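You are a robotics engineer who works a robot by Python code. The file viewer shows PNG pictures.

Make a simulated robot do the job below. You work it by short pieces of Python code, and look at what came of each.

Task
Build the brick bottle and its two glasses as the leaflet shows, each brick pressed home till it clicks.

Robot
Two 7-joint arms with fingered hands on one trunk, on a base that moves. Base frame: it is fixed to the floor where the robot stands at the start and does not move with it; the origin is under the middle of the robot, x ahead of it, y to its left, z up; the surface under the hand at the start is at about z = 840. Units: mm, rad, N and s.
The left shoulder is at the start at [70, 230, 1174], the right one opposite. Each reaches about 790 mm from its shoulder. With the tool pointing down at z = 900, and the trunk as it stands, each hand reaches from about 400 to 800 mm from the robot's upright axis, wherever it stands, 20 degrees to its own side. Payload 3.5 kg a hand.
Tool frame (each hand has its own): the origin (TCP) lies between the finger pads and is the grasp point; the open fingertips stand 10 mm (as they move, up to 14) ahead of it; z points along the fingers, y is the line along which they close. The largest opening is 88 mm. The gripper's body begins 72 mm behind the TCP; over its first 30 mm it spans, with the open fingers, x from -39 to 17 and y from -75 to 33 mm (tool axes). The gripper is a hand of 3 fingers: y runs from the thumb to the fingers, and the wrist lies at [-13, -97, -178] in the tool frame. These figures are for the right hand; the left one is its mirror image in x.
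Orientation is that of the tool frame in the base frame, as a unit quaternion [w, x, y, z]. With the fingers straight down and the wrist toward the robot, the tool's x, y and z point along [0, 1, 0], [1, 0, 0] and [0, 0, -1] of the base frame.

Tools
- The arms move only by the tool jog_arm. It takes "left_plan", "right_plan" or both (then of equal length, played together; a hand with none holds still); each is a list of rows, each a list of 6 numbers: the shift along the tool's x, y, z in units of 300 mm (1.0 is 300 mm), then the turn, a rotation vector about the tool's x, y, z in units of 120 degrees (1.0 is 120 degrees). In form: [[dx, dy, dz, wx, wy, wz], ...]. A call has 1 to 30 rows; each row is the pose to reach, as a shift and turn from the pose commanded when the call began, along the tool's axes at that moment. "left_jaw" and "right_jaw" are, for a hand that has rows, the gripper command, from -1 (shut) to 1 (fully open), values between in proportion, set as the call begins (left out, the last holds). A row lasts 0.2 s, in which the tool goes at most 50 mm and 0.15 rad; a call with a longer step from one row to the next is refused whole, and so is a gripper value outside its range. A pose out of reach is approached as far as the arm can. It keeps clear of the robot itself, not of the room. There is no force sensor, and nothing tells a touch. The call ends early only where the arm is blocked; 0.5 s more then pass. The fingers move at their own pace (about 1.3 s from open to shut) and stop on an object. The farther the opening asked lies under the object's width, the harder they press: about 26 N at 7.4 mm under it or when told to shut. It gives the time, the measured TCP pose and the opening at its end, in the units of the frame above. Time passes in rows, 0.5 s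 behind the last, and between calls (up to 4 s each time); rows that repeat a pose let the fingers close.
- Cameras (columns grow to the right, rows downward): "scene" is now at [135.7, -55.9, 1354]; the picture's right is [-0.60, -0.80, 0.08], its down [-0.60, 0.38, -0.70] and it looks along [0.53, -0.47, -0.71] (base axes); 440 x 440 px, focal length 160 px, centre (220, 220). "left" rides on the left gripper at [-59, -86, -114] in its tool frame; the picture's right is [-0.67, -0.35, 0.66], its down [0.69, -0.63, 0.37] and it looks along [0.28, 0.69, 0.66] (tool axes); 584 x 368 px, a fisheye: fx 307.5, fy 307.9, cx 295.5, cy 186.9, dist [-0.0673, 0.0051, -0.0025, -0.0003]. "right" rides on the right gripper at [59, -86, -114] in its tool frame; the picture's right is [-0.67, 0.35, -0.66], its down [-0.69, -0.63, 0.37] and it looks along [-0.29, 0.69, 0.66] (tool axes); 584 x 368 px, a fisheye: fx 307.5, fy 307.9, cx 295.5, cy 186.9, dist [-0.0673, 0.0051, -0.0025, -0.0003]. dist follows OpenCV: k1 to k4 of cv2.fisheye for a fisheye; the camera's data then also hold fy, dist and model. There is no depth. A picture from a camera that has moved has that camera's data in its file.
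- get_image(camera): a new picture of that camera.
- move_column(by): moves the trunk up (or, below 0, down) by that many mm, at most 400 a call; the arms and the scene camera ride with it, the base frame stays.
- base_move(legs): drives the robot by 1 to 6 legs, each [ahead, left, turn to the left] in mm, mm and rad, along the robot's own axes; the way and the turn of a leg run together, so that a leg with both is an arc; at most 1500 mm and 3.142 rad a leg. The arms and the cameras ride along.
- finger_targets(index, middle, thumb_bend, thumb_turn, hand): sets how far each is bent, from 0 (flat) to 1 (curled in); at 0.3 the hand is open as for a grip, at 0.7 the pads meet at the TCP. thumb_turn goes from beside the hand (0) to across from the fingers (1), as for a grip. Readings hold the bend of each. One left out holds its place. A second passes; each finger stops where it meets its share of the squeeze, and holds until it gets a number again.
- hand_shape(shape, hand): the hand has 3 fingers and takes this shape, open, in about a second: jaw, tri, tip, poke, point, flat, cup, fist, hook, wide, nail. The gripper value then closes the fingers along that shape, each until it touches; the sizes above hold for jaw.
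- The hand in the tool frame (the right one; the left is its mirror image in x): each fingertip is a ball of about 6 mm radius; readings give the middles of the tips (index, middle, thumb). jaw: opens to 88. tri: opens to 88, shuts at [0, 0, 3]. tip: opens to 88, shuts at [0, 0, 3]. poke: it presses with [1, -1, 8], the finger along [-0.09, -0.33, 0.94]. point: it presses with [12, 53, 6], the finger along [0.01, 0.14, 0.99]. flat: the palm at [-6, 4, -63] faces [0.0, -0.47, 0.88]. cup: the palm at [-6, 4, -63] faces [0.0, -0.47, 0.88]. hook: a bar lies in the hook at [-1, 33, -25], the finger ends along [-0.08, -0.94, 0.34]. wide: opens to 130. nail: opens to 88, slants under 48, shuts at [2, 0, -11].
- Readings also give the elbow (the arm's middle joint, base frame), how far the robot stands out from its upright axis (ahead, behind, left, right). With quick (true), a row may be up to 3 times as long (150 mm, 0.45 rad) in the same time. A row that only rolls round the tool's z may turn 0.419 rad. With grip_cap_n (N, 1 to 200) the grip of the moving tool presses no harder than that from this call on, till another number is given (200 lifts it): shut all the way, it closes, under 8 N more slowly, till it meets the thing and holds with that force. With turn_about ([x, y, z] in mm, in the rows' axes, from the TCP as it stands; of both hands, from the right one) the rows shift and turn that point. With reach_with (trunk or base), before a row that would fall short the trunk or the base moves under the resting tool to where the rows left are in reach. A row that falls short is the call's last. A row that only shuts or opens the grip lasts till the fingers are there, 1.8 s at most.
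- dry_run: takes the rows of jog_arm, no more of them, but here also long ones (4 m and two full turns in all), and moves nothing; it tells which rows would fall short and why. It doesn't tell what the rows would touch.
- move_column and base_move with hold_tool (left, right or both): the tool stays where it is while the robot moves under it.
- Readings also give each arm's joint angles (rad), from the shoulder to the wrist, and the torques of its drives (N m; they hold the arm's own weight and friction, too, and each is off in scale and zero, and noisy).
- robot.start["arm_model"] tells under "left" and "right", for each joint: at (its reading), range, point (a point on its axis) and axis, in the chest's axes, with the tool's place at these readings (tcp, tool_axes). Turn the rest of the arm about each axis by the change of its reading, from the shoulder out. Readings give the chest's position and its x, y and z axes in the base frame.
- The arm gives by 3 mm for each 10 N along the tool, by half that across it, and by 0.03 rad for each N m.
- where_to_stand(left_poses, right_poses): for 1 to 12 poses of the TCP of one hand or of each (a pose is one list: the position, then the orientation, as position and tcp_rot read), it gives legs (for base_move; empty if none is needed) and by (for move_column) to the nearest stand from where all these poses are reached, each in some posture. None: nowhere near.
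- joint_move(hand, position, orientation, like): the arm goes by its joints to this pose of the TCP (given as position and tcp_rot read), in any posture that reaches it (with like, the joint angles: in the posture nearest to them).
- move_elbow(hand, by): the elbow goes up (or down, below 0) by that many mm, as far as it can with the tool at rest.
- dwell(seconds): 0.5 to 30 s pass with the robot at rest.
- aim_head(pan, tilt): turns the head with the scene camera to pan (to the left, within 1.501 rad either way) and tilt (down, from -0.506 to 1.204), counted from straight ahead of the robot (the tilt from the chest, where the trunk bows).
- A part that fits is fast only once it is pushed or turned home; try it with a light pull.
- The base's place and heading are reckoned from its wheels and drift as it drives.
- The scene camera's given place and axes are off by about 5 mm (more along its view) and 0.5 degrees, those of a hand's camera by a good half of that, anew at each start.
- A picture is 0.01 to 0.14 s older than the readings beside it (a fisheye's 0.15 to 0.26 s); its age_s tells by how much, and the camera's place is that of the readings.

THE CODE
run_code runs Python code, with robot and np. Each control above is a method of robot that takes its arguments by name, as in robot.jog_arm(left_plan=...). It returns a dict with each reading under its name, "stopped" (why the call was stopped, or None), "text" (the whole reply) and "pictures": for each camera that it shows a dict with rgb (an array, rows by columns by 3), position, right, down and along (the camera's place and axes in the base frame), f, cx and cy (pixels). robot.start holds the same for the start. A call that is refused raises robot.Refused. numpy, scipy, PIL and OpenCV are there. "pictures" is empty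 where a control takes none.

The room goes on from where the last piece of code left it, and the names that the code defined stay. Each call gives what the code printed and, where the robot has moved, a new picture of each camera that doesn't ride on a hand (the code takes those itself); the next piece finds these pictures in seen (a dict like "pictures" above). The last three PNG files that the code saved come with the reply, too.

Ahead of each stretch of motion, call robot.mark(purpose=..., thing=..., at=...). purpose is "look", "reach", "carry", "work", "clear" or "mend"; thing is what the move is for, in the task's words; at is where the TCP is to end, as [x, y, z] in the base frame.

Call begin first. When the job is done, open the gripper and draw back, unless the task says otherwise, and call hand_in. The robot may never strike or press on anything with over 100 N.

Request:
begin()

```text
The code runs in /workdir/runs/start0.
clock: 0.0
left_position: [461.3, -75.8, 1168.2]
left_tcp_rot: [-0.001, 0.706, 0.708, 0.0]
left_opening: 87.8
left_shape: jaw
left_bend: [0.3, 0.3, 0.3, 0.97]
left_fingertips: [[-6.0, 49.2, 2.5], [8.9, 50.1, 3.1], [-0.1, -50.3, 0.6]]
left_joint angles: [2.351, 0.579, -1.508, 1.616, 2.114, -1.707, 2.07]
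left_joint torques: [11.71, 5.94, 4.31, -2.76, -0.25, -0.05, 0.07]
left_elbow: [308.6, 220.7, 1357.4]
right_position: [367.6, -422.9, 1086.4]
right_tcp_rot: [-0.001, 0.707, 0.707, 0.001]
right_opening: 87.6
right_shape: jaw
right_bend: [0.3, 0.3, 0.3, 0.97]
right_fingertips: [[4.9, 49.1, 2.3], [-8.8, 50.3, 3.0], [-0.1, -50.3, 1.7]]
right_joint angles: [0.817, 2.487, -0.813, 2.253, 2.251, -0.66, 0.412]
right_joint torques: [2.03, 5.48, 2.84, -4.13, 0.04, 0.4, 0.06]
right_elbow: [-5.2, -448.8, 1354.1]
trunk travel left (down, up): [-225.0, 230.0]
robot x, y, heading: [1.5, 1.6, 0.0]
stands out: [525.0, 230.0, 299.0, 522.0]
chest position: [14.3, -1.7, 1147.0]
chest axes: [[0.9899, 0.0002, -0.1419], [0.0, 1.0, 0.0016], [0.1419, -0.0016, 0.9899]]
head pan, tilt: [-0.651, 0.677]
at 0 s; pictures: scene
```

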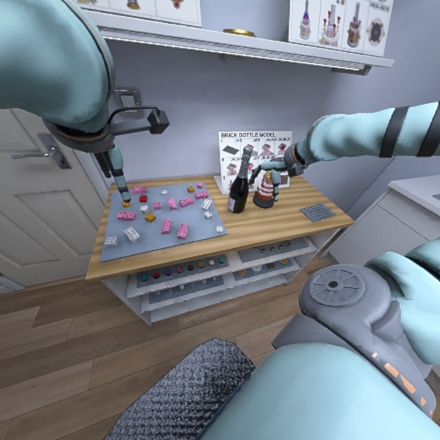

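```python
from PIL import Image
import cv2, json
print(robot.start.keys())
print(robot.start['arm_model'])
def save(p,name,scale=1):
    im=Image.fromarray(p['rgb'])
    if scale!=1: im=im.resize((int(im.width*scale),int(im.height*scale)),Image.LANCZOS)
    im.save(name)
P={}
for c in ['scene','left','right']:
    r=robot.get_image(camera=c)
    P[c]=r['pictures'][c]
    print({k:v for k,v in P[c].items() if k!='rgb'})
save(P['scene'],'s.png',3);save(P['left'],'l.png',2);save(P['right'],'r.png',2)
```

```text
dict_keys(['stopped', 'text', 'clock', 'left_position', 'left_tcp_rot', 'left_opening', 'left_shape', 'left_bend', 'left_fingertips', 'left_joint angles', 'left_joint torques', 'left_elbow', 'right_position', 'right_tcp_rot', 'right_opening', 'right_shape', 'right_bend', 'right_fingertips', 'right_joint angles', 'right_joint torques', 'right_elbow', 'trunk travel left (down, up)', 'robot x, y, heading', 'stands out', 'chest position', 'chest axes', 'head pan, tilt', 'pictures', 'arm_model'])
{'left': {'at': [2.35061, 0.57875, -1.50727, 1.61635, 2.11429, -1.70763, 2.07066], 'range': [[-1.15192, 2.96706], [-0.40143, 2.56563], [-2.56563, 2.56563], [0.03491, 2.51327], [-2.86234, 2.86234], [-2.86234, 2.86234], [-3.00197, 3.00197]], 'point': [[37.4, 174.9, 0.6], [51.5, 232.3, 33.0], [113.1, 238.1, 98.8], [261.2, 223.1, 250.8], [292.0, 133.1, 263.8], [315.2, -59.1, 246.8], [354.2, -59.2, 208.1]], 'axis': [[0.0004, -0.9558, -0.294], [-0.7047, -0.2089, 0.6781], [-0.682, -0.0641, -0.7285], [0.7157, 0.1464, -0.6829], [-0.1193, 0.989, 0.0871], [-0.8902, 0.415, -0.1882], [-0.7099, 0.0019, 0.7043]], 'slides': [False, False, False, False, False, False, False], 'tcp': [436.5, -72.2, 84.7], 'tool_axes': [[0.0004, 1.0, -0.0023], [0.9897, -0.0001, 0.1431], [0.1431, -0.0023, -0.9897]]},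 'right': {'at': [0.81681, 2.48779, -0.81297, 2.25357, 2.2506, -0.66026, 0.41103], 'range': [[-1.15192, 2.96706], [-0.40143, 2.56563], [-2.56563, 2.56563], [0.03491, 2.51327], [-2.86234, 2.86234], [-2.86234, 2.86234], [-3.00197, 3.00197]], 'point': [[37.3, -171.2, 1.2], [51.8, -236.7, 7.3], [13.5, -296.4, 63.3], [-49.7, -446.5, 200.2], [45.7, -456.5, 197.8], [233.6, -431.7, 154.7], [272.7, -431.7, 115.9]], 'axis': [[-0.0009, -0.9549, 0.297], [-0.683, -0.2164, -0.6976], [-0.4233, -0.661, 0.6195], [0.087, 0.651, 0.7541], [0.9667, 0.1276, -0.2217], [0.5981, -0.7945, -0.1051], [0.7101, -0.0018, -0.7041]], 'slides': [False, False, False, False, False, False, False], 'tcp': [355.0, -419.3, -7.4], 'tool_axes': [[0.0009, 1.0, -0.0017], [0.9897, -0.0006, 0.1434], [0.1434, -0.0018, -0.9897]]}}
{'position': array([ 135.7,  -55.9, 1354. ]), 'right': array([-0.5995, -0.7959,  0.0847]), 'down': array([-0.6037,  0.3802, -0.7006]), 'along': array([ 0.5254, -0.4712, -0.7085]), 'f': 159.6, 'cx': 220.0, 'cy': 220.0, 'age_s': 0.114}
{'position': array([ 377.6, -133.8, 1282.4]), 'right': array([-0.3493, -0.6701, -0.6549]), 'down': array([-0.6293,  0.6856, -0.3659]), 'along': array([ 0.6942,  0.2843, -0.6612]), 'f': 307.5, 'cx': 295.5, 'cy': 186.9, 'fy': 307.9, 'dist': array([-0.0673,  0.0051, -0.0025, -0.0003]), 'model': 'fisheye', 'age_s': 0.179}
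{'position': array([ 282.6, -364.1, 1201.3]), 'right': array([ 0.349 , -0.6703,  0.6549]), 'down': array([-0.6303, -0.6851, -0.3652]), 'along': array([ 0.6935, -0.2853, -0.6615]), 'f': 307.5, 'cx': 295.5, 'cy': 186.9, 'fy': 307.9, 'dist': array([-0.0673,  0.0051, -0.0025, -0.0003]), 'model': 'fisheye', 'age_s': 0.193}
at 0 s; pictures: s.png, l.png, r.png
```

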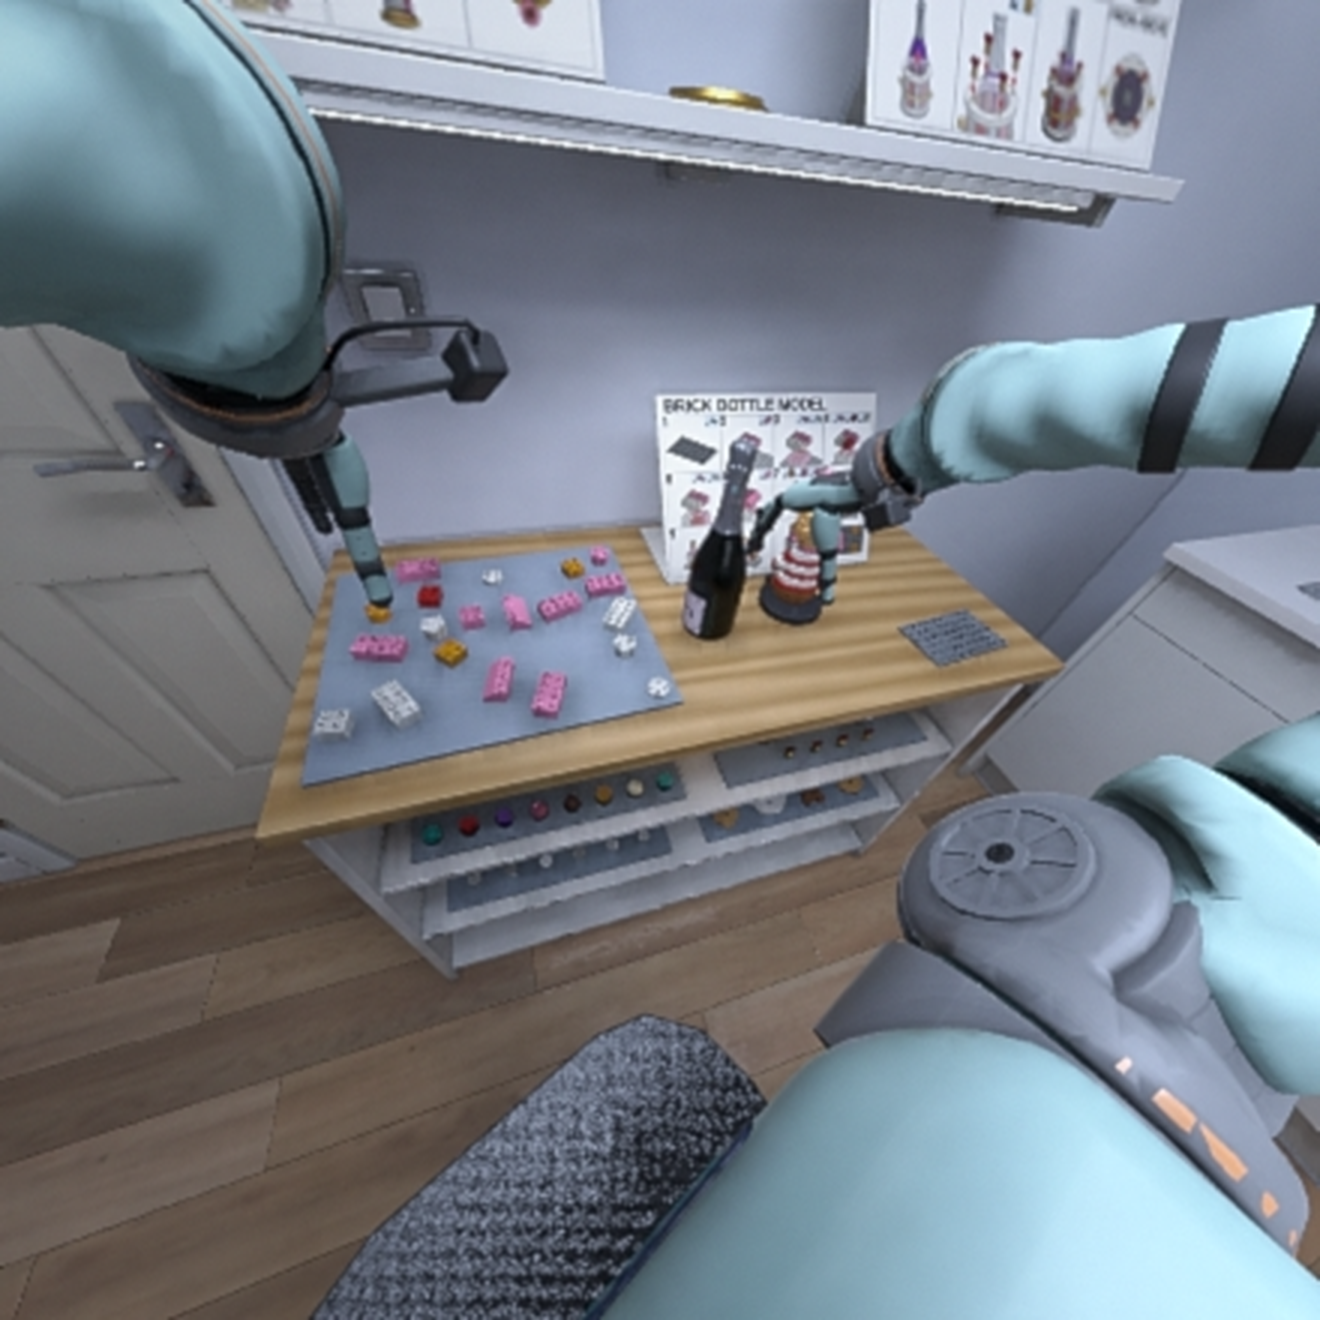

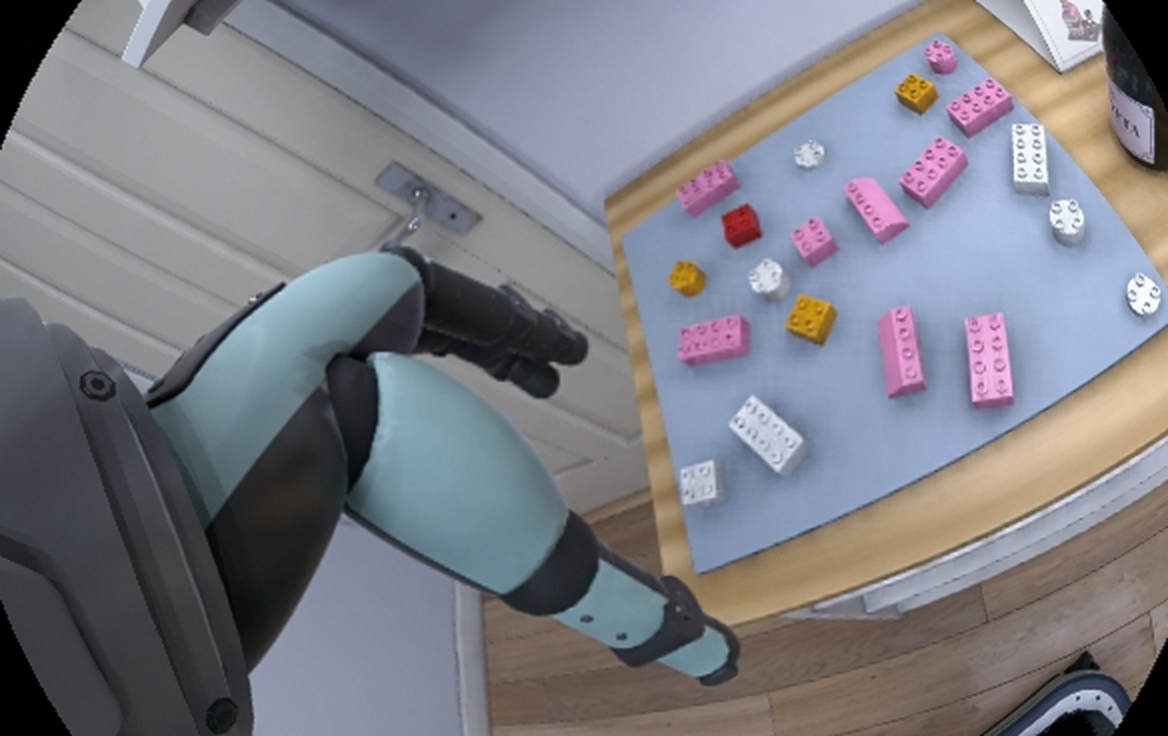

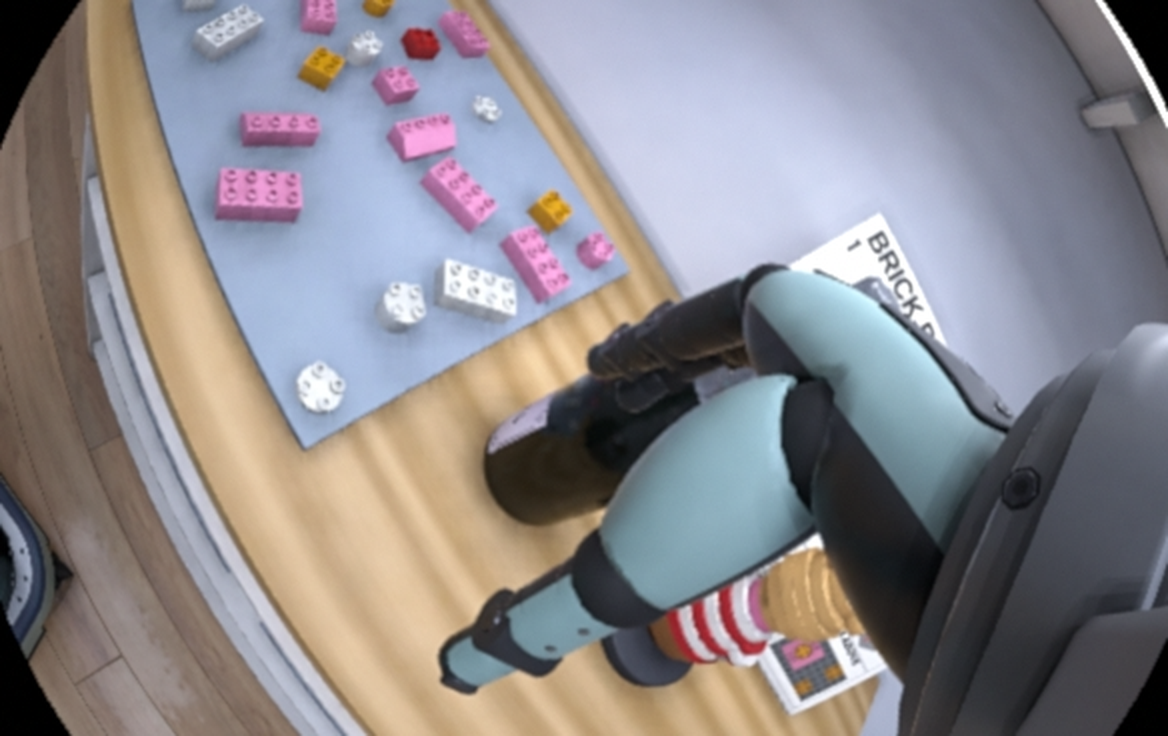

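```python
from scipy.spatial.transform import Rotation as Rot
def ray(p,u,v):
    u=np.asarray(u,float);v=np.asarray(v,float)
    x=(u-p['cx'])/p['f'];y=(v-p['cy'])/p.get('fy',p['f'])
    if p.get('model')=='fisheye':
        k=p['dist'];rd=np.hypot(x,y);th=rd.copy()
        for _ in range(15):
            f=th*(1+k[0]*th**2+k[1]*th**4+k[2]*th**6+k[3]*th**8)-rd
            df=1+3*k[0]*th**2+5*k[1]*th**4+7*k[2]*th**6+9*k[3]*th**8
            th=th-f/df
        s=np.sin(th)/np.maximum(rd,1e-9)
        d=np.stack([x*s,y*s,np.cos(th)],-1)
    else:
        d=np.stack([x,y,np.ones_like(x)],-1);d/=np.linalg.norm(d,axis=-1,keepdims=True)
    return d@np.array([p['right'],p['down'],p['along']])
def proj(p,X):
    X=np.asarray(X,float)
    d=(X-p['position'])@np.array([p['right'],p['down'],p['along']]).T
    if p.get('model')=='fisheye':
        k=p['dist'];r=np.hypot(d[...,0],d[...,1]);th=np.arctan2(r,d[...,2])
        rd=th*(1+k[0]*th**2+k[1]*th**4+k[2]*th**6+k[3]*th**8)
        s=rd/np.maximum(r,1e-9)
        return np.stack([p['cx']+p['f']*d[...,0]*s,p['cy']+p['fy']*d[...,1]*s],-1)
    return np.stack([p['cx']+p['f']*d[...,0]/d[...,2],p['cy']+p['f']*d[...,1]/d[...,2]],-1)
def onz(p,u,v,z):
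    d=ray(p,u,v);t=(z-p['position'][2])/d[...,2]
    return p['position']+d*t[...,None] if np.ndim(t) else p['position']+d*t
def tri(obs):
    A=np.zeros((3,3));b=np.zeros(3)
    for p,u,v in obs:
        d=ray(p,u,v);M=np.eye(3)-np.outer(d,d);A+=M;b+=M@p['position']
    X=np.linalg.solve(A,b)
    return X,[np.round(proj(p,X)-[u,v],1) for p,u,v in obs]
def ortho(p,x0,x1,y0,y1,z,s=2,interp=cv2.INTER_CUBIC):
    # picture up = +x, picture right = -y
    xs=x1-(np.arange(int((x1-x0)*s))+.5)/s; ys=y1-(np.arange(int((y1-y0)*s))+.5)/s
    X,Y=np.meshgrid(xs,ys,indexing='ij')
    uv=proj(p,np.stack([X,Y,np.full_like(X,z)],-1)).astype(np.float32)
    return cv2.remap(p['rgb'],uv[...,0],uv[...,1],interp)
np.set_printoptions(precision=1,suppress=True,linewidth=150)
S,L,R_=P['scene'],P['left'],P['right']
print('mat corner',tri([(S,682/3,703/3),(R_,305/2,449/2)]))
print('mat corner2',tri([(S,611/3,545/3),(R_,629/2,271/2),(L,940/2,32/2)]))
print('mat corner3',tri([(S,304/3,785/3),(L,697/2,573/2)]))
print('white round',tri([(S,658/3,686/3),(R_,321/2,386/2),(L,1143/2,293/2)]))
print('white round b',tri([(R_,403/2,300/2),(L,1067/2,215/2)]))
for n,(u,v) in dict(tfl=(258,838),tfr=(1062,665),tbl=(335,550),tbr=(900,525),plate=(953,638),p1=(899,630),p2=(968,611),p3=(1007,645),p4=(940,667),bottle=(707,625),model=(792,605),leafL=(668,583),leafR=(868,560)).items():
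    print(n,onz(S,u/3,v/3,840))
o=ortho(S,-100,900,-1100,200,840,1)
Image.fromarray(o).save('o.png')
im=Image.fromarray(S['rgb']).crop((210,120,310,220)).resize((1000,1000),Image.BICUBIC);im.save('c.png')
```

```text
mat corner (array([ 433.4, -375.3,  836.5]), [array([0.2, 0.2]), array([ 0.4, -1. ])])
mat corner2 (array([ 811.7, -501.3,  846.9]), [array([ 0.2, -0. ]), array([ 2.1, -0.8]), array([0.6, 2.1])])
mat corner3 (array([586.9,  66.2, 825.1]), [array([-0.1, -0. ]), array([0.2, 0. ])])
white round (array([ 466.9, -358.3,  854.9]), [array([ 0.6, -0.4]), array([ 2., -1.]), array([-0.4,  3.3])])
white round b (array([ 551. , -360.2,  873.2]), [array([ 3.2, -1.3]), array([1., 3.])])
tfl [533.2 111.3 840. ]
tfr [ 148.3 -961.2  840. ]
tbl [1045.6  -71.5  840. ]
tbr [  569.2 -1128.2   840. ]
plate [ 289. -859.  840.]
p1 [ 353.7 -792.9  840. ]
p2 [ 313.6 -958.1  840. ]
p3 [ 226.  -927.3  840. ]
p4 [ 263.2 -771.   840. ]
bottle [ 540.2 -513.   840. ]
model [ 500.8 -680.1  840. ]
leafL [ 665.3 -527.7  840. ]
leafR [ 518.3 -932.8  840. ]
at 0 s; pictures: o.png, c.png
```

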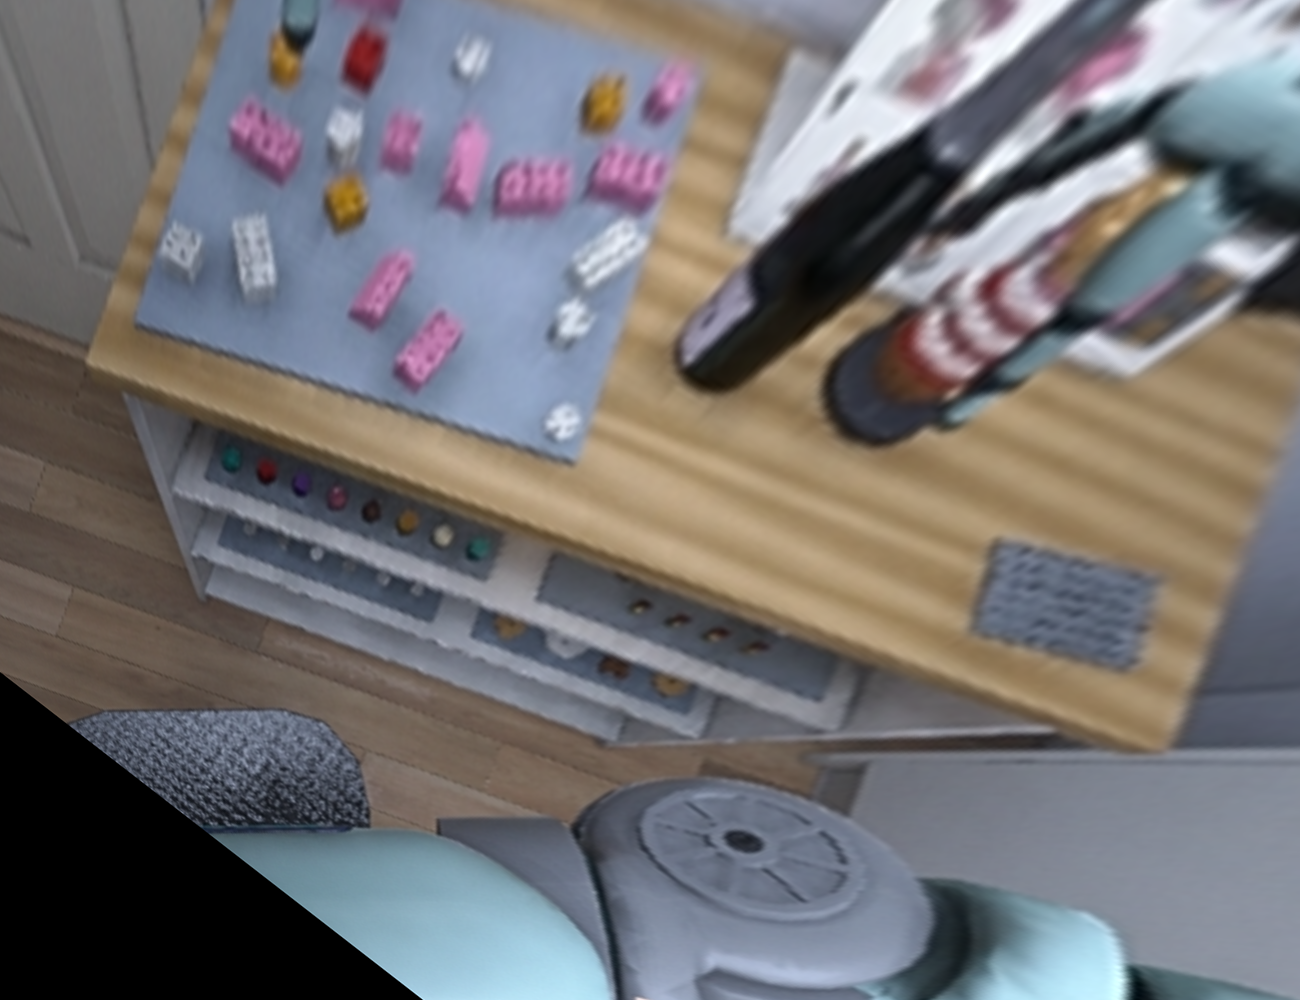

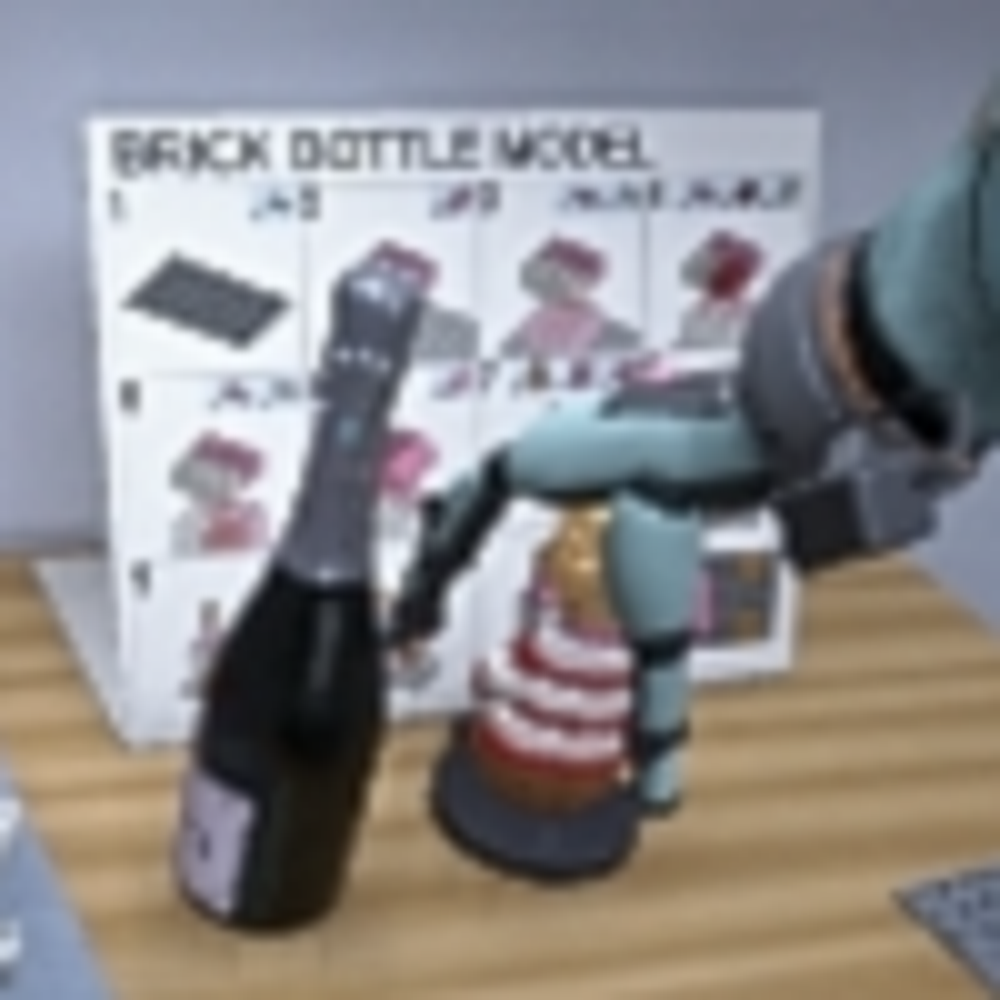

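```python
import time
TH=np.arctan2(-385,1072)
RT=Rot.from_euler('z',TH).as_matrix()
toT=lambda X: np.asarray(X,float)@RT
frT=lambda X: np.asarray(X,float)@RT.T
X,e=tri([(S,218.7,131.5),(R_,440,106.5)]);print('leaf TL',toT(X),e)
X,e=tri([(S,222.7,194.5),(L,1060/2,72/2)]);print('leaf BL',toT(X),e)
X,e=tri([(S,289.3,186.7),(R_,793/2,714/2)]);print('leaf BR',toT(X),e)
X,e=tri([(S,248,146),(R_,880/2,285/2)]);print('bottle top',toT(X),e)
for z in [1050,1080,1110,1140]: print(z,'bottle top',toT(onz(S,248,146,z)),'model top',toT(onz(S,270,168,z)), 'model top2',toT(onz(S,274,156,z)))
for n,(u,v) in dict(tfl=(258,838),tfr=(1062,665),tbl=(335,550),tbr=(900,525),plate=(953,638),p1=(899,630),p2=(968,611),p3=(1007,645),p4=(940,667),bottle=(707,618),model=(792,603)).items():
    print(n,toT(onz(S,u/3,v/3,840)))
for n,(u,v) in dict(cabfl=(452,978),cabfr=(860,852),base=(645,1017),cab2=(975,770)).items():
    print(n,toT(onz(S,u/3,v/3,0)),onz(S,u/3,v/3,0))
def qdown(yaw):
    # tool y along heading yaw, z down
    y=np.array([np.cos(yaw),np.sin(yaw),0]);z=np.array([0,0,-1.]);x=np.cross(y,z)
    return np.stack([x,y,z],1)
def quat(Rm):
    q=Rot.from_matrix(Rm).as_quat();return [q[3],q[0],q[1],q[2]]
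def qmat(q): return Rot.from_quat([q[1],q[2],q[3],q[0]]).as_matrix()
pl=frT([562,-711,900])
for hand in ['right_poses','left_poses']:
    for poses in [[list(pl)+quat(qdown(TH)),list(pl)+quat(qdown(TH+np.pi/2))],[list(pl)+quat(qdown(TH)),list(pl)+quat(qdown(TH-np.pi/2))],
                 [list(pl)+quat(qdown(TH)),list(frT([750,100,860]))+quat(qdown(TH+.5))],
                 [list(pl)+quat(qdown(TH-np.pi/2)),list(frT([750,0,860]))+quat(qdown(TH+.2))]]:
        r=robot.where_to_stand(**{hand:poses});print(hand,r['text'][:300])
```

```text
leaf TL [ 960.  -274.2 1102.2] [array([-0.1,  0.4]), array([ 0.8, -0.1])]
leaf BL [ 798.2 -271.5  846.7] [array([ 0.4, -0.5]), array([-0.3,  1.4])]
leaf BR [ 760.  -659.   873.1] [array([0.3, 0. ]), array([-0.1, -0.6])]
bottle top [ 671.8 -291.4 1139.2] [array([-0.7,  1.6]), array([ 5.5, -0.5])]
1050 bottle top [ 909.1 -422.3 1050. ] model top [ 674.8 -418.2 1050. ] model top2 [ 781.6 -501.8 1050. ]
1080 bottle top [ 833.8 -381.3 1080. ] model top [ 622.7 -377.6 1080. ] model top2 [ 718.9 -452.9 1080. ]
1110 bottle top [ 758.6 -340.3 1110. ] model top [ 570.5 -337.  1110. ] model top2 [ 656.3 -404.1 1110. ]
1140 bottle top [ 683.3 -299.3 1140. ] model top [ 518.4 -296.4 1140. ] model top2 [ 593.6 -355.2 1140. ]
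tfl [464.2 285.  840. ]
tfr [ 464.4 -854.5  840. ]
tbl [1008.2  286.2  840. ]
tbr [ 917.  -869.4  840. ]
plate [ 562.4 -710.8  840. ]
p1 [ 600.9 -626.7  840. ]
p2 [ 619.  -795.7  840. ]
p3 [ 526.2 -796.4  840. ]
p4 [ 508.3 -636.7  840. ]
bottle [ 698.6 -306.7  840. ]
model [ 706.4 -473.6  840. ]
cabfl [503.7 272.5   0. ] [566.2  86.2   0. ]
cabfr [ 502.9 -860.7    0. ] [ 182.4 -980.1    0. ]
base [ 304.2 -140.     0. ] [ 238.9 -234.6    0. ]
cab2 [  644.9 -1432.2     0. ] [  122.9 -1565.9     0. ]
right_poses legs: [[0.0, -300.0, 0.0]]
by: 0.0
right_poses legs: [[0.0, -150.0, 0.0]]
by: 0.0
right_poses legs: [[75.0, -225.0, 0.0], [0.0, 0.0, 0.524]]
by: 0.0
right_poses legs: [[75.0, -75.0, 0.0]]
by: -100.0
left_poses legs: [[-75.0, -750.0, 0.0], [0.0, 0.0, -0.262]]
by: 0.0
left_poses legs: [[0.0, -600.0, 0.0], [0.0, 0.0, -0.262]]
by: 0.0
left_poses legs: [[0.0, -375.0, 0.0], [0.0, 0.0, -1.047]]
by: -100.0
left_poses legs: [[0.0, -525.0, 0.0], [0.0, 0.0, -0.262]]
by: -100.0
at 0 s; pictures: scene
```

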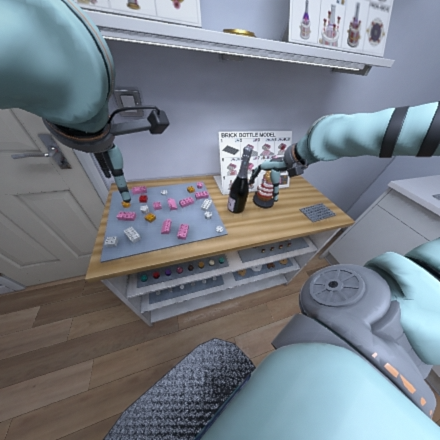

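```python
from scipy.spatial.transform import Slerp
from scipy.interpolate import CubicSpline, PchipInterpolator
ST=dict(robot.start)
def upd(r):
    for k,v in r.items():
        if k not in('pictures',): ST[k]=v
    if r.get('stopped'): print('STOPPED:',r['stopped'])
    return r
def pose(h='right'):
    return np.array(ST[h+'_position'],float),qmat(ST[h+'_tcp_rot'])
def path(p0,R0,wps,vmax=42,wmax=0.13,n=None,ease=True,vend=None):
    Ps=[p0]+[np.asarray(w[0],float) for w in wps];Rs=[R0]+[w[1] for w in wps]
    s=[0]
    for i in range(1,len(Ps)):
        s.append(s[-1]+max(np.linalg.norm(Ps[i]-Ps[i-1])/vmax,Rot.from_matrix(Rs[i-1].T@Rs[i]).magnitude()/wmax,1e-3))
    s=np.array(s);f=PchipInterpolator(s,np.array(Ps)) if len(Ps)>2 else (lambda t:np.array([Ps[0]+(Ps[1]-Ps[0])*x/s[-1] for x in t]))
    sl=Slerp(s,Rot.from_matrix(np.array(Rs)))
    t=np.linspace(0,s[-1],600);pp=f(t);rr=sl(t)
    ds=np.maximum(np.linalg.norm(np.diff(pp,axis=0),axis=1)/vmax,(rr[:-1].inv()*rr[1:]).magnitude()/wmax)+1e-9
    c=np.r_[0,np.cumsum(ds)]
    N=n or max(1,int(np.ceil(c[-1]+(1.6 if ease and c[-1]>0.6 else 0))))
    w=np.ones(N)
    if ease and N>=3: w[0]=.5;w[-1]=.35
    if ease and N>=5: w[1]=.9;w[-2]=.75
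    u=np.cumsum(w)/w.sum()*c[-1]
    tt=np.clip(np.interp(u,c,t),0,s[-1])
    return f(tt),sl(tt).as_matrix()
def torows(p0,R0,pp,RR):
    return [list(map(float,np.r_[R0.T@(p-p0)/300,Rot.from_matrix(R0.T@Rm).as_rotvec()/(2*np.pi/3)])) for p,Rm in zip(pp,RR)]
def plan(h,wps,**k):
    p0,R0=pose(h);return torows(p0,R0,*path(p0,R0,wps,**k))
def show(h='right'):
    p,Rm=pose(h);print(h,'t=%.1f'%ST['clock'],'pos',p,'T',toT(p),'yawT %.1f'%np.degrees(np.arctan2(Rm[1,1],Rm[0,1])-TH),'z-axis',np.round(Rm[:,2]*1000),'open',ST[h+'_opening'],'q',ST[h+'_joint angles'],'base',ST['robot x, y, heading'])
def Rtool(yawT,pitch=0,roll=0):
    # yaw in degrees from table normal; pitch>0 tips fingers forward (toward +y tool)
    return qdown(TH+np.radians(yawT))@Rot.from_euler('x',-np.radians(pitch)).as_matrix()@Rot.from_euler('y',np.radians(roll)).as_matrix()
CAMP=np.array([59,-86,-114.])
p,Rm=pose('right')
CAMP=Rm.T@(R_['position']-p);CAMR=np.array([R_['right'],R_['down'],R_['along']])@Rm
print(CAMP,np.round(CAMR,4).tolist())
def vcam(p,Rm):
    A=CAMR@Rm.T;c=dict(R_);c.update(position=p+Rm@CAMP,right=A[0],down=A[1],along=A[2]);return c
leaf=frT([[800,-272,845],[800,-700,845],[950,-700,1100],[950,-272,1100]])
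for pT,Rm in [([630,-450,1160],Rtool(-10,12)),([660,-450,1160],Rtool(-15,15)),([700,-660,1000],Rtool(10,30)),([700,-660,1000],Rtool(0,30))]:
    c=vcam(frT(pT),Rm);print(toT(c['position']),proj(c,leaf).round().tolist())
rp=plan('right',[(frT([520,-370,1150]),Rtool(5,5)),(frT([640,-450,1165]),Rtool(-15,14))])
lp=plan('left',[(np.array([330,300,1130.]),qdown(0))])
print(len(rp),len(lp))
print(robot.dry_run(right_plan=rp)['text']);print(robot.dry_run(left_plan=lp)['text'])
```

```text
[  59.1  -85.  -114.7] [[-0.6684, 0.349, -0.6568], [-0.6861, -0.6303, 0.3633], [-0.2872, 0.6935, 0.6607]]
[ 534.9 -373.2 1254.6] [[73.0, 166.0], [272.0, 302.0], [381.0, 184.0], [192.0, 6.0]]
[ 567.3 -364.  1248.8] [[45.0, 188.0], [261.0, 312.0], [365.0, 185.0], [159.0, 8.0]]
[ 560.7 -624.5 1056.9] [[27.0, 53.0], [213.0, 314.0], [387.0, 136.0], [190.0, -56.0]]
[ 569.  -600.9 1056.9] [[-6.0, 48.0], [202.0, 299.0], [365.0, 110.0], [160.0, -81.0]]
9 12
every row is in reach
right fingertips at the last pose, as now bent (base frame): [[491.0, -662.0, 1178.0], [484.0, -674.0, 1177.0], [409.0, -611.0, 1155.0]]
every row is in reach
left fingertips at the last pose, as now bent (base frame): [[379.0, 296.0, 1128.0], [380.0, 310.0, 1127.0], [280.0, 301.0, 1129.0]]
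at 0 s; pictures: scene
```

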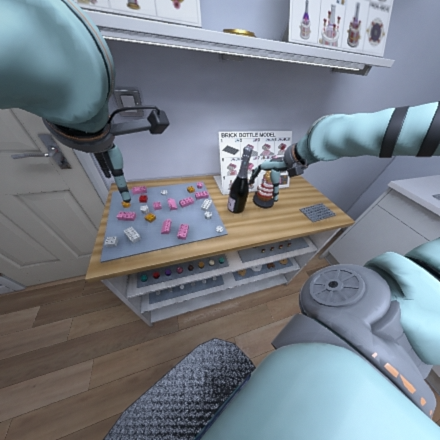

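```python
def snap(c='right',n=4):
    ps=[robot.get_image(camera=c)['pictures'][c] for _ in range(n+1)][1:]
    p=dict(ps[-1]);p['rgb']=np.clip(np.mean([q['rgb'].astype(np.float32) for q in ps],0)+.5,0,255).astype(np.uint8)
    p['sd']=float(np.std(ps[0]['rgb'].astype(float)-ps[-1]['rgb'])) 
    p['st']=dict(ST);return p
L0=snap('left',6);R0=snap('right',6);S0=snap('scene',6);print(L0['sd'],R0['sd'],S0['sd'])
rp=plan('right',[(frT([520,-370,1150]),Rtool(5,5)),(frT([640,-450,1165]),Rtool(-15,14))],n=12)
robot.mark(purpose='look',thing='leaflet',at=list(frT([640,-450,1165])))
upd(robot.jog_arm(left_plan=lp,right_plan=rp));show('right');show('left')
A1=snap('right',6);save(A1,'r.png',2.5)
S1=snap('scene',6)
Image.fromarray(S1['rgb']).crop((200,100,350,250)).resize((1050,1050),Image.BICUBIC).save('c.png')
```

```text
2.148776284241911 1.5488153773479336 1.0798018686926958
right t=4.3 pos [ 447.3 -638.5 1167.9] T [ 636.8 -449.7 1167.9] yawT -15.1 z-axis [ 196. -140. -971.] open 87.7 q [0.972, 2.15, -0.841, 1.588, 1.833, -0.998, 0.908] base [1.5, 1.6, 0.0]
left t=4.3 pos [ 329.6  301.2 1130.3] T [ 208.4  394.9 1130.3] yawT 19.8 z-axis [    1.    -1. -1000.] open 87.8 q [1.105, 2.353, -0.504, 2.508, 2.227, -1.14, 1.138] base [1.5, 1.6, 0.0]
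at 4 s; pictures: scene, r.png, c.png
```

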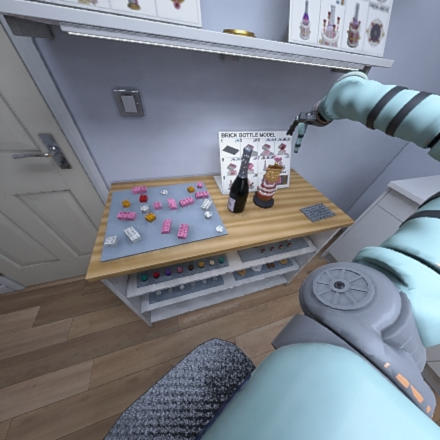

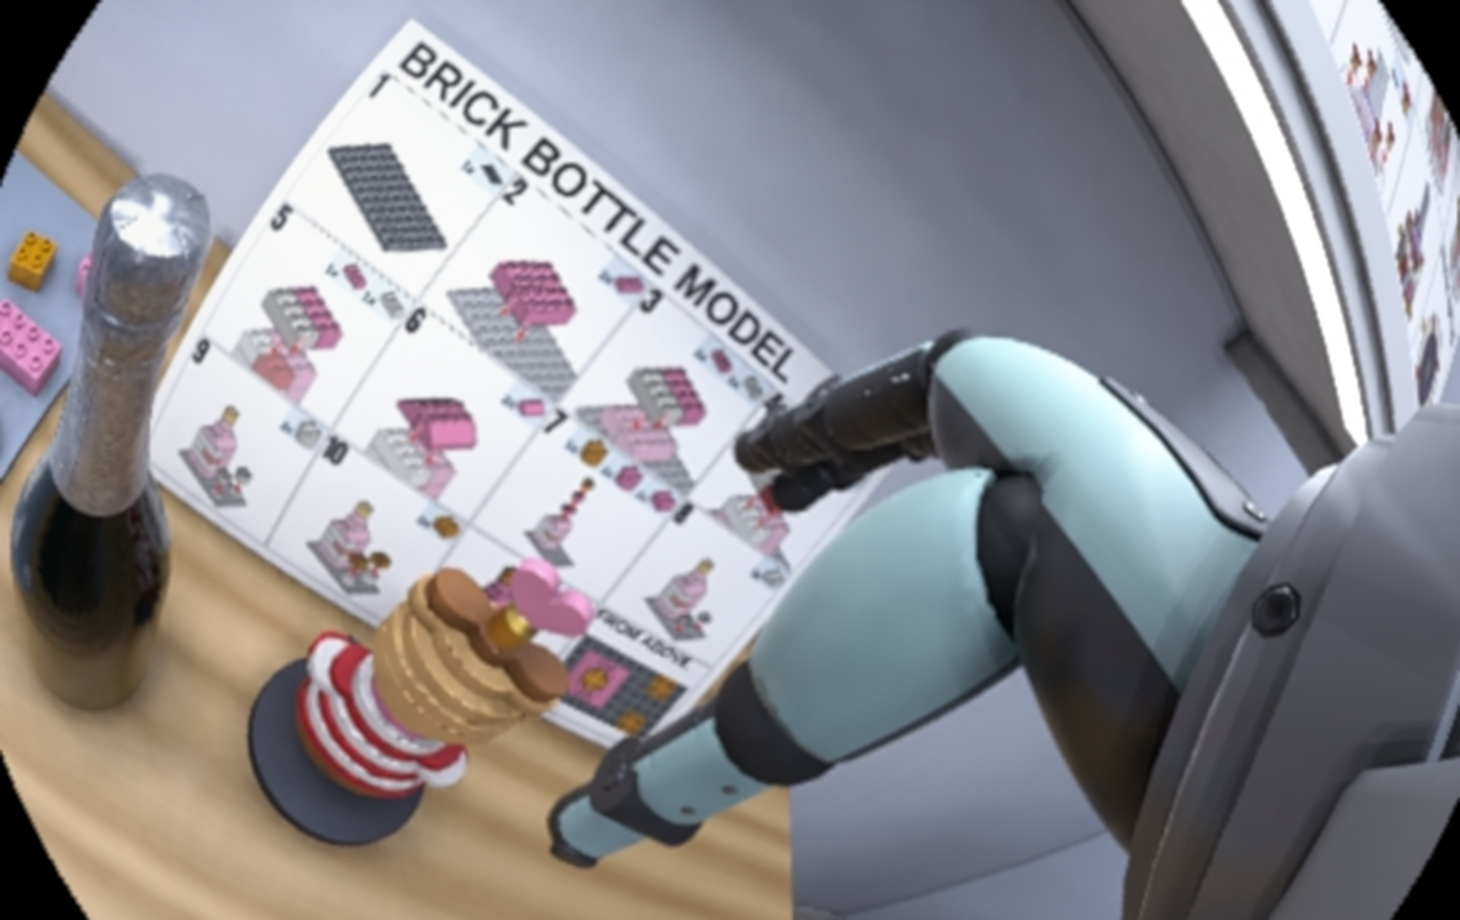

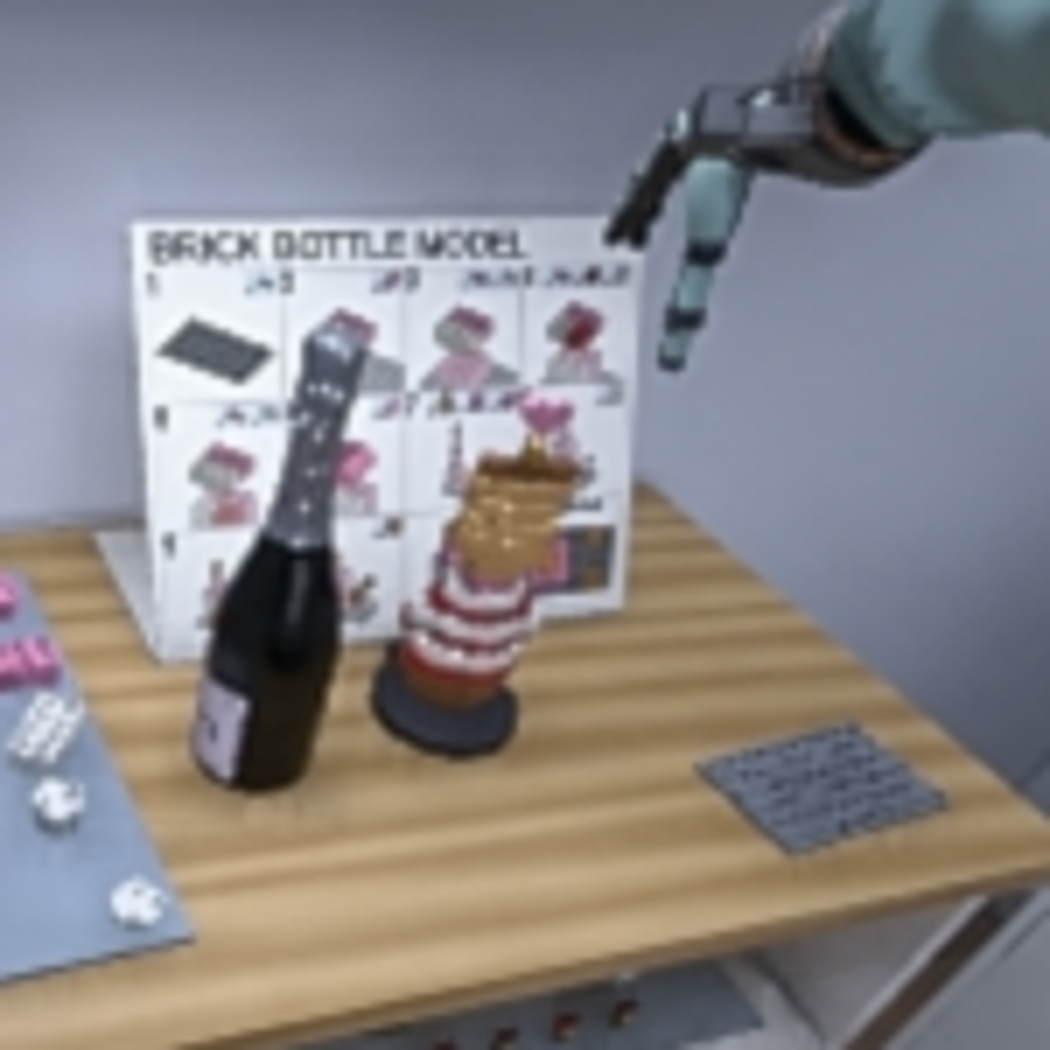

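```python
k=2.5
TL,e=tri([(S1,200+132/7,100+222/7),(R0,440,106.5),(A1,411/k,18/k)]);print('TL',toT(TL),e)
X,e=tri([(S1,200+545/7,100+410/7),(A1,552/k,598/k)]);print('heart',toT(X),e)
X,e=tri([(S1,200+338/7,100+335/7),(A1,155/k,218/k)]);print('bottle top',toT(X),e)
X,e=tri([(S1,200+445/7,100+700/7),(A1,338/k,750/k)]);print('model base',toT(X),e)
BL=onz(S1,200+162/7,100+660/7,840);BR=onz(S1,200+625/7,100+608/7,840);print(toT(BL),toT(BR))
X,e=tri([(S1,200+590/7,100+543/7),(A1,660/k,688/k)]);print('glass',toT(X),e)
def rect(p,O,ex,ey,w,h,s):
    U,V=np.meshgrid((np.arange(int(w*s))+.5)/s,(np.arange(int(h*s))+.5)/s)
    uv=proj(p,O+U[...,None]*ex+V[...,None]*ey).astype(np.float32)
    return cv2.remap(p['rgb'],uv[...,0],uv[...,1],cv2.INTER_LANCZOS4)
ex=(BR-BL)/np.linalg.norm(BR-BL);ey=BL-TL;ey-=ex*(ey@ex);print(np.linalg.norm(ey));ey/=np.linalg.norm(ey)
LF=(TL-ex*10-ey*10,ex,ey)
Image.fromarray(rect(A1,*LF,450,330,3.4)).save('o.png')
```

```text
TL [ 944.7 -271.5 1104.4] [array([0.2, 0.8]), array([ 0.1, -1. ]), array([ 1.6, -1. ])]
heart [ 695.3 -461.  1078.2] [array([0.4, 0.2]), array([-0.9, -2.4])]
bottle top [ 675.7 -299.5 1134.3] [array([0.3, 0.6]), array([ 1. , -3.9])]
model base [ 696.3 -462.8  855.2] [array([0.3, 0.1]), array([-0.5, -1.1])]
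[ 804.3 -274.4  840. ] [ 801.4 -702.   840. ]
glass [ 819.5 -656.5  897. ] [array([0.6, 0.1]), array([-1.1, -1.4])]
299.3387589157932
at 4 s; pictures: o.png
```

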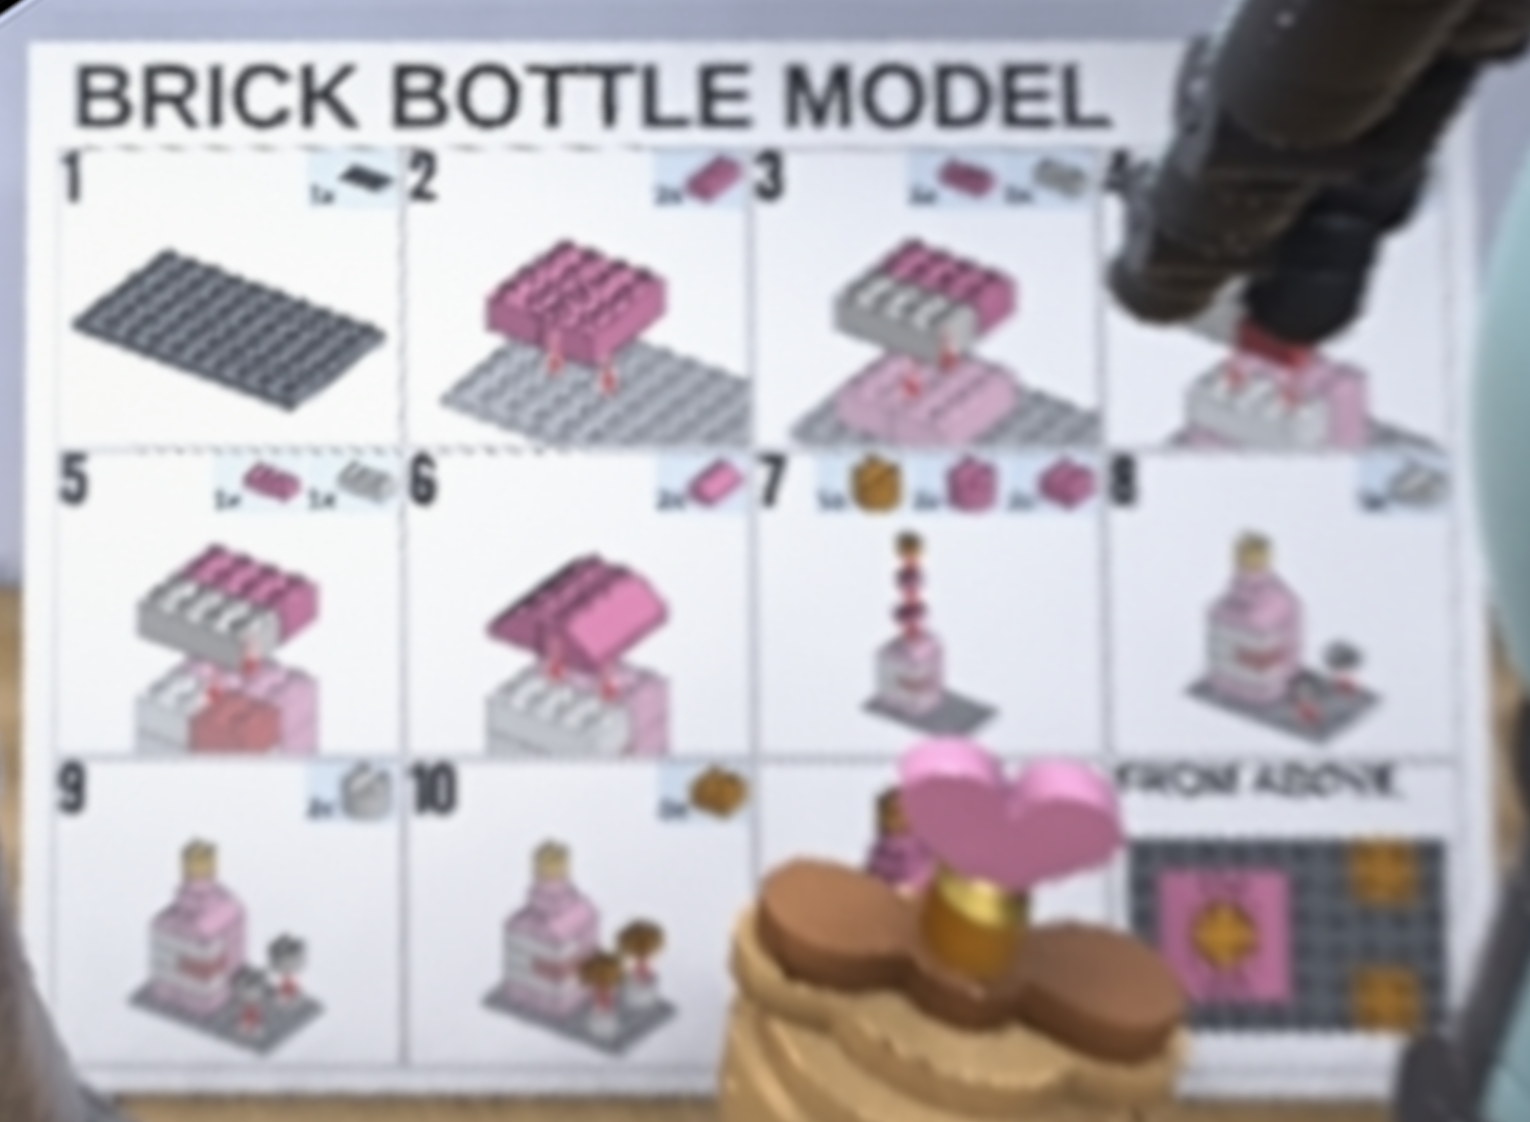

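```python
def orthoT(p,a0,a1,b0,b1,z,s=2,grid=0):
    As=a1-(np.arange(int((a1-a0)*s))+.5)/s; Bs=b1-(np.arange(int((b1-b0)*s))+.5)/s
    A,B=np.meshgrid(As,Bs,indexing='ij')
    uv=proj(p,frT(np.stack([A,B,np.full_like(A,z)],-1))).astype(np.float32)
    o=cv2.remap(p['rgb'],uv[...,0],uv[...,1],cv2.INTER_CUBIC)
    if grid:
        for a in range(int(np.ceil(a0/grid))*grid,int(a1),grid):
            y=int((a1-a)*s);cv2.line(o,(0,y),(12,y),(255,255,0),1);cv2.putText(o,str(a),(14,y+4),0,.4,(255,255,0),1)
        for b in range(int(np.ceil(b0/grid))*grid,int(b1),grid):
            x=int((b1-b)*s);cv2.line(o,(x,0),(x,12),(255,255,0),1);cv2.putText(o,str(b),(x-12,24),0,.4,(255,255,0),1)
    return o
Image.fromarray(orthoT(L0,500,980,-240,280,861,2.5,50)).save('l.png')
Image.fromarray(orthoT(R0,500,980,-240,280,861,2.5,50)).save('r.png')
Image.fromarray(L0['rgb']).crop((420,100,540,220)).resize((960,960),Image.BICUBIC).save('c.png')
import os;print(os.cpu_count())
try:
    import numba;print('numba')
except Exception as e: print(e)
import shutil;print(shutil.which('gcc'),shutil.which('cc'))
```

```text
2
No module named 'numba'
None None
at 4 s; pictures: l.png, r.png, c.png
```

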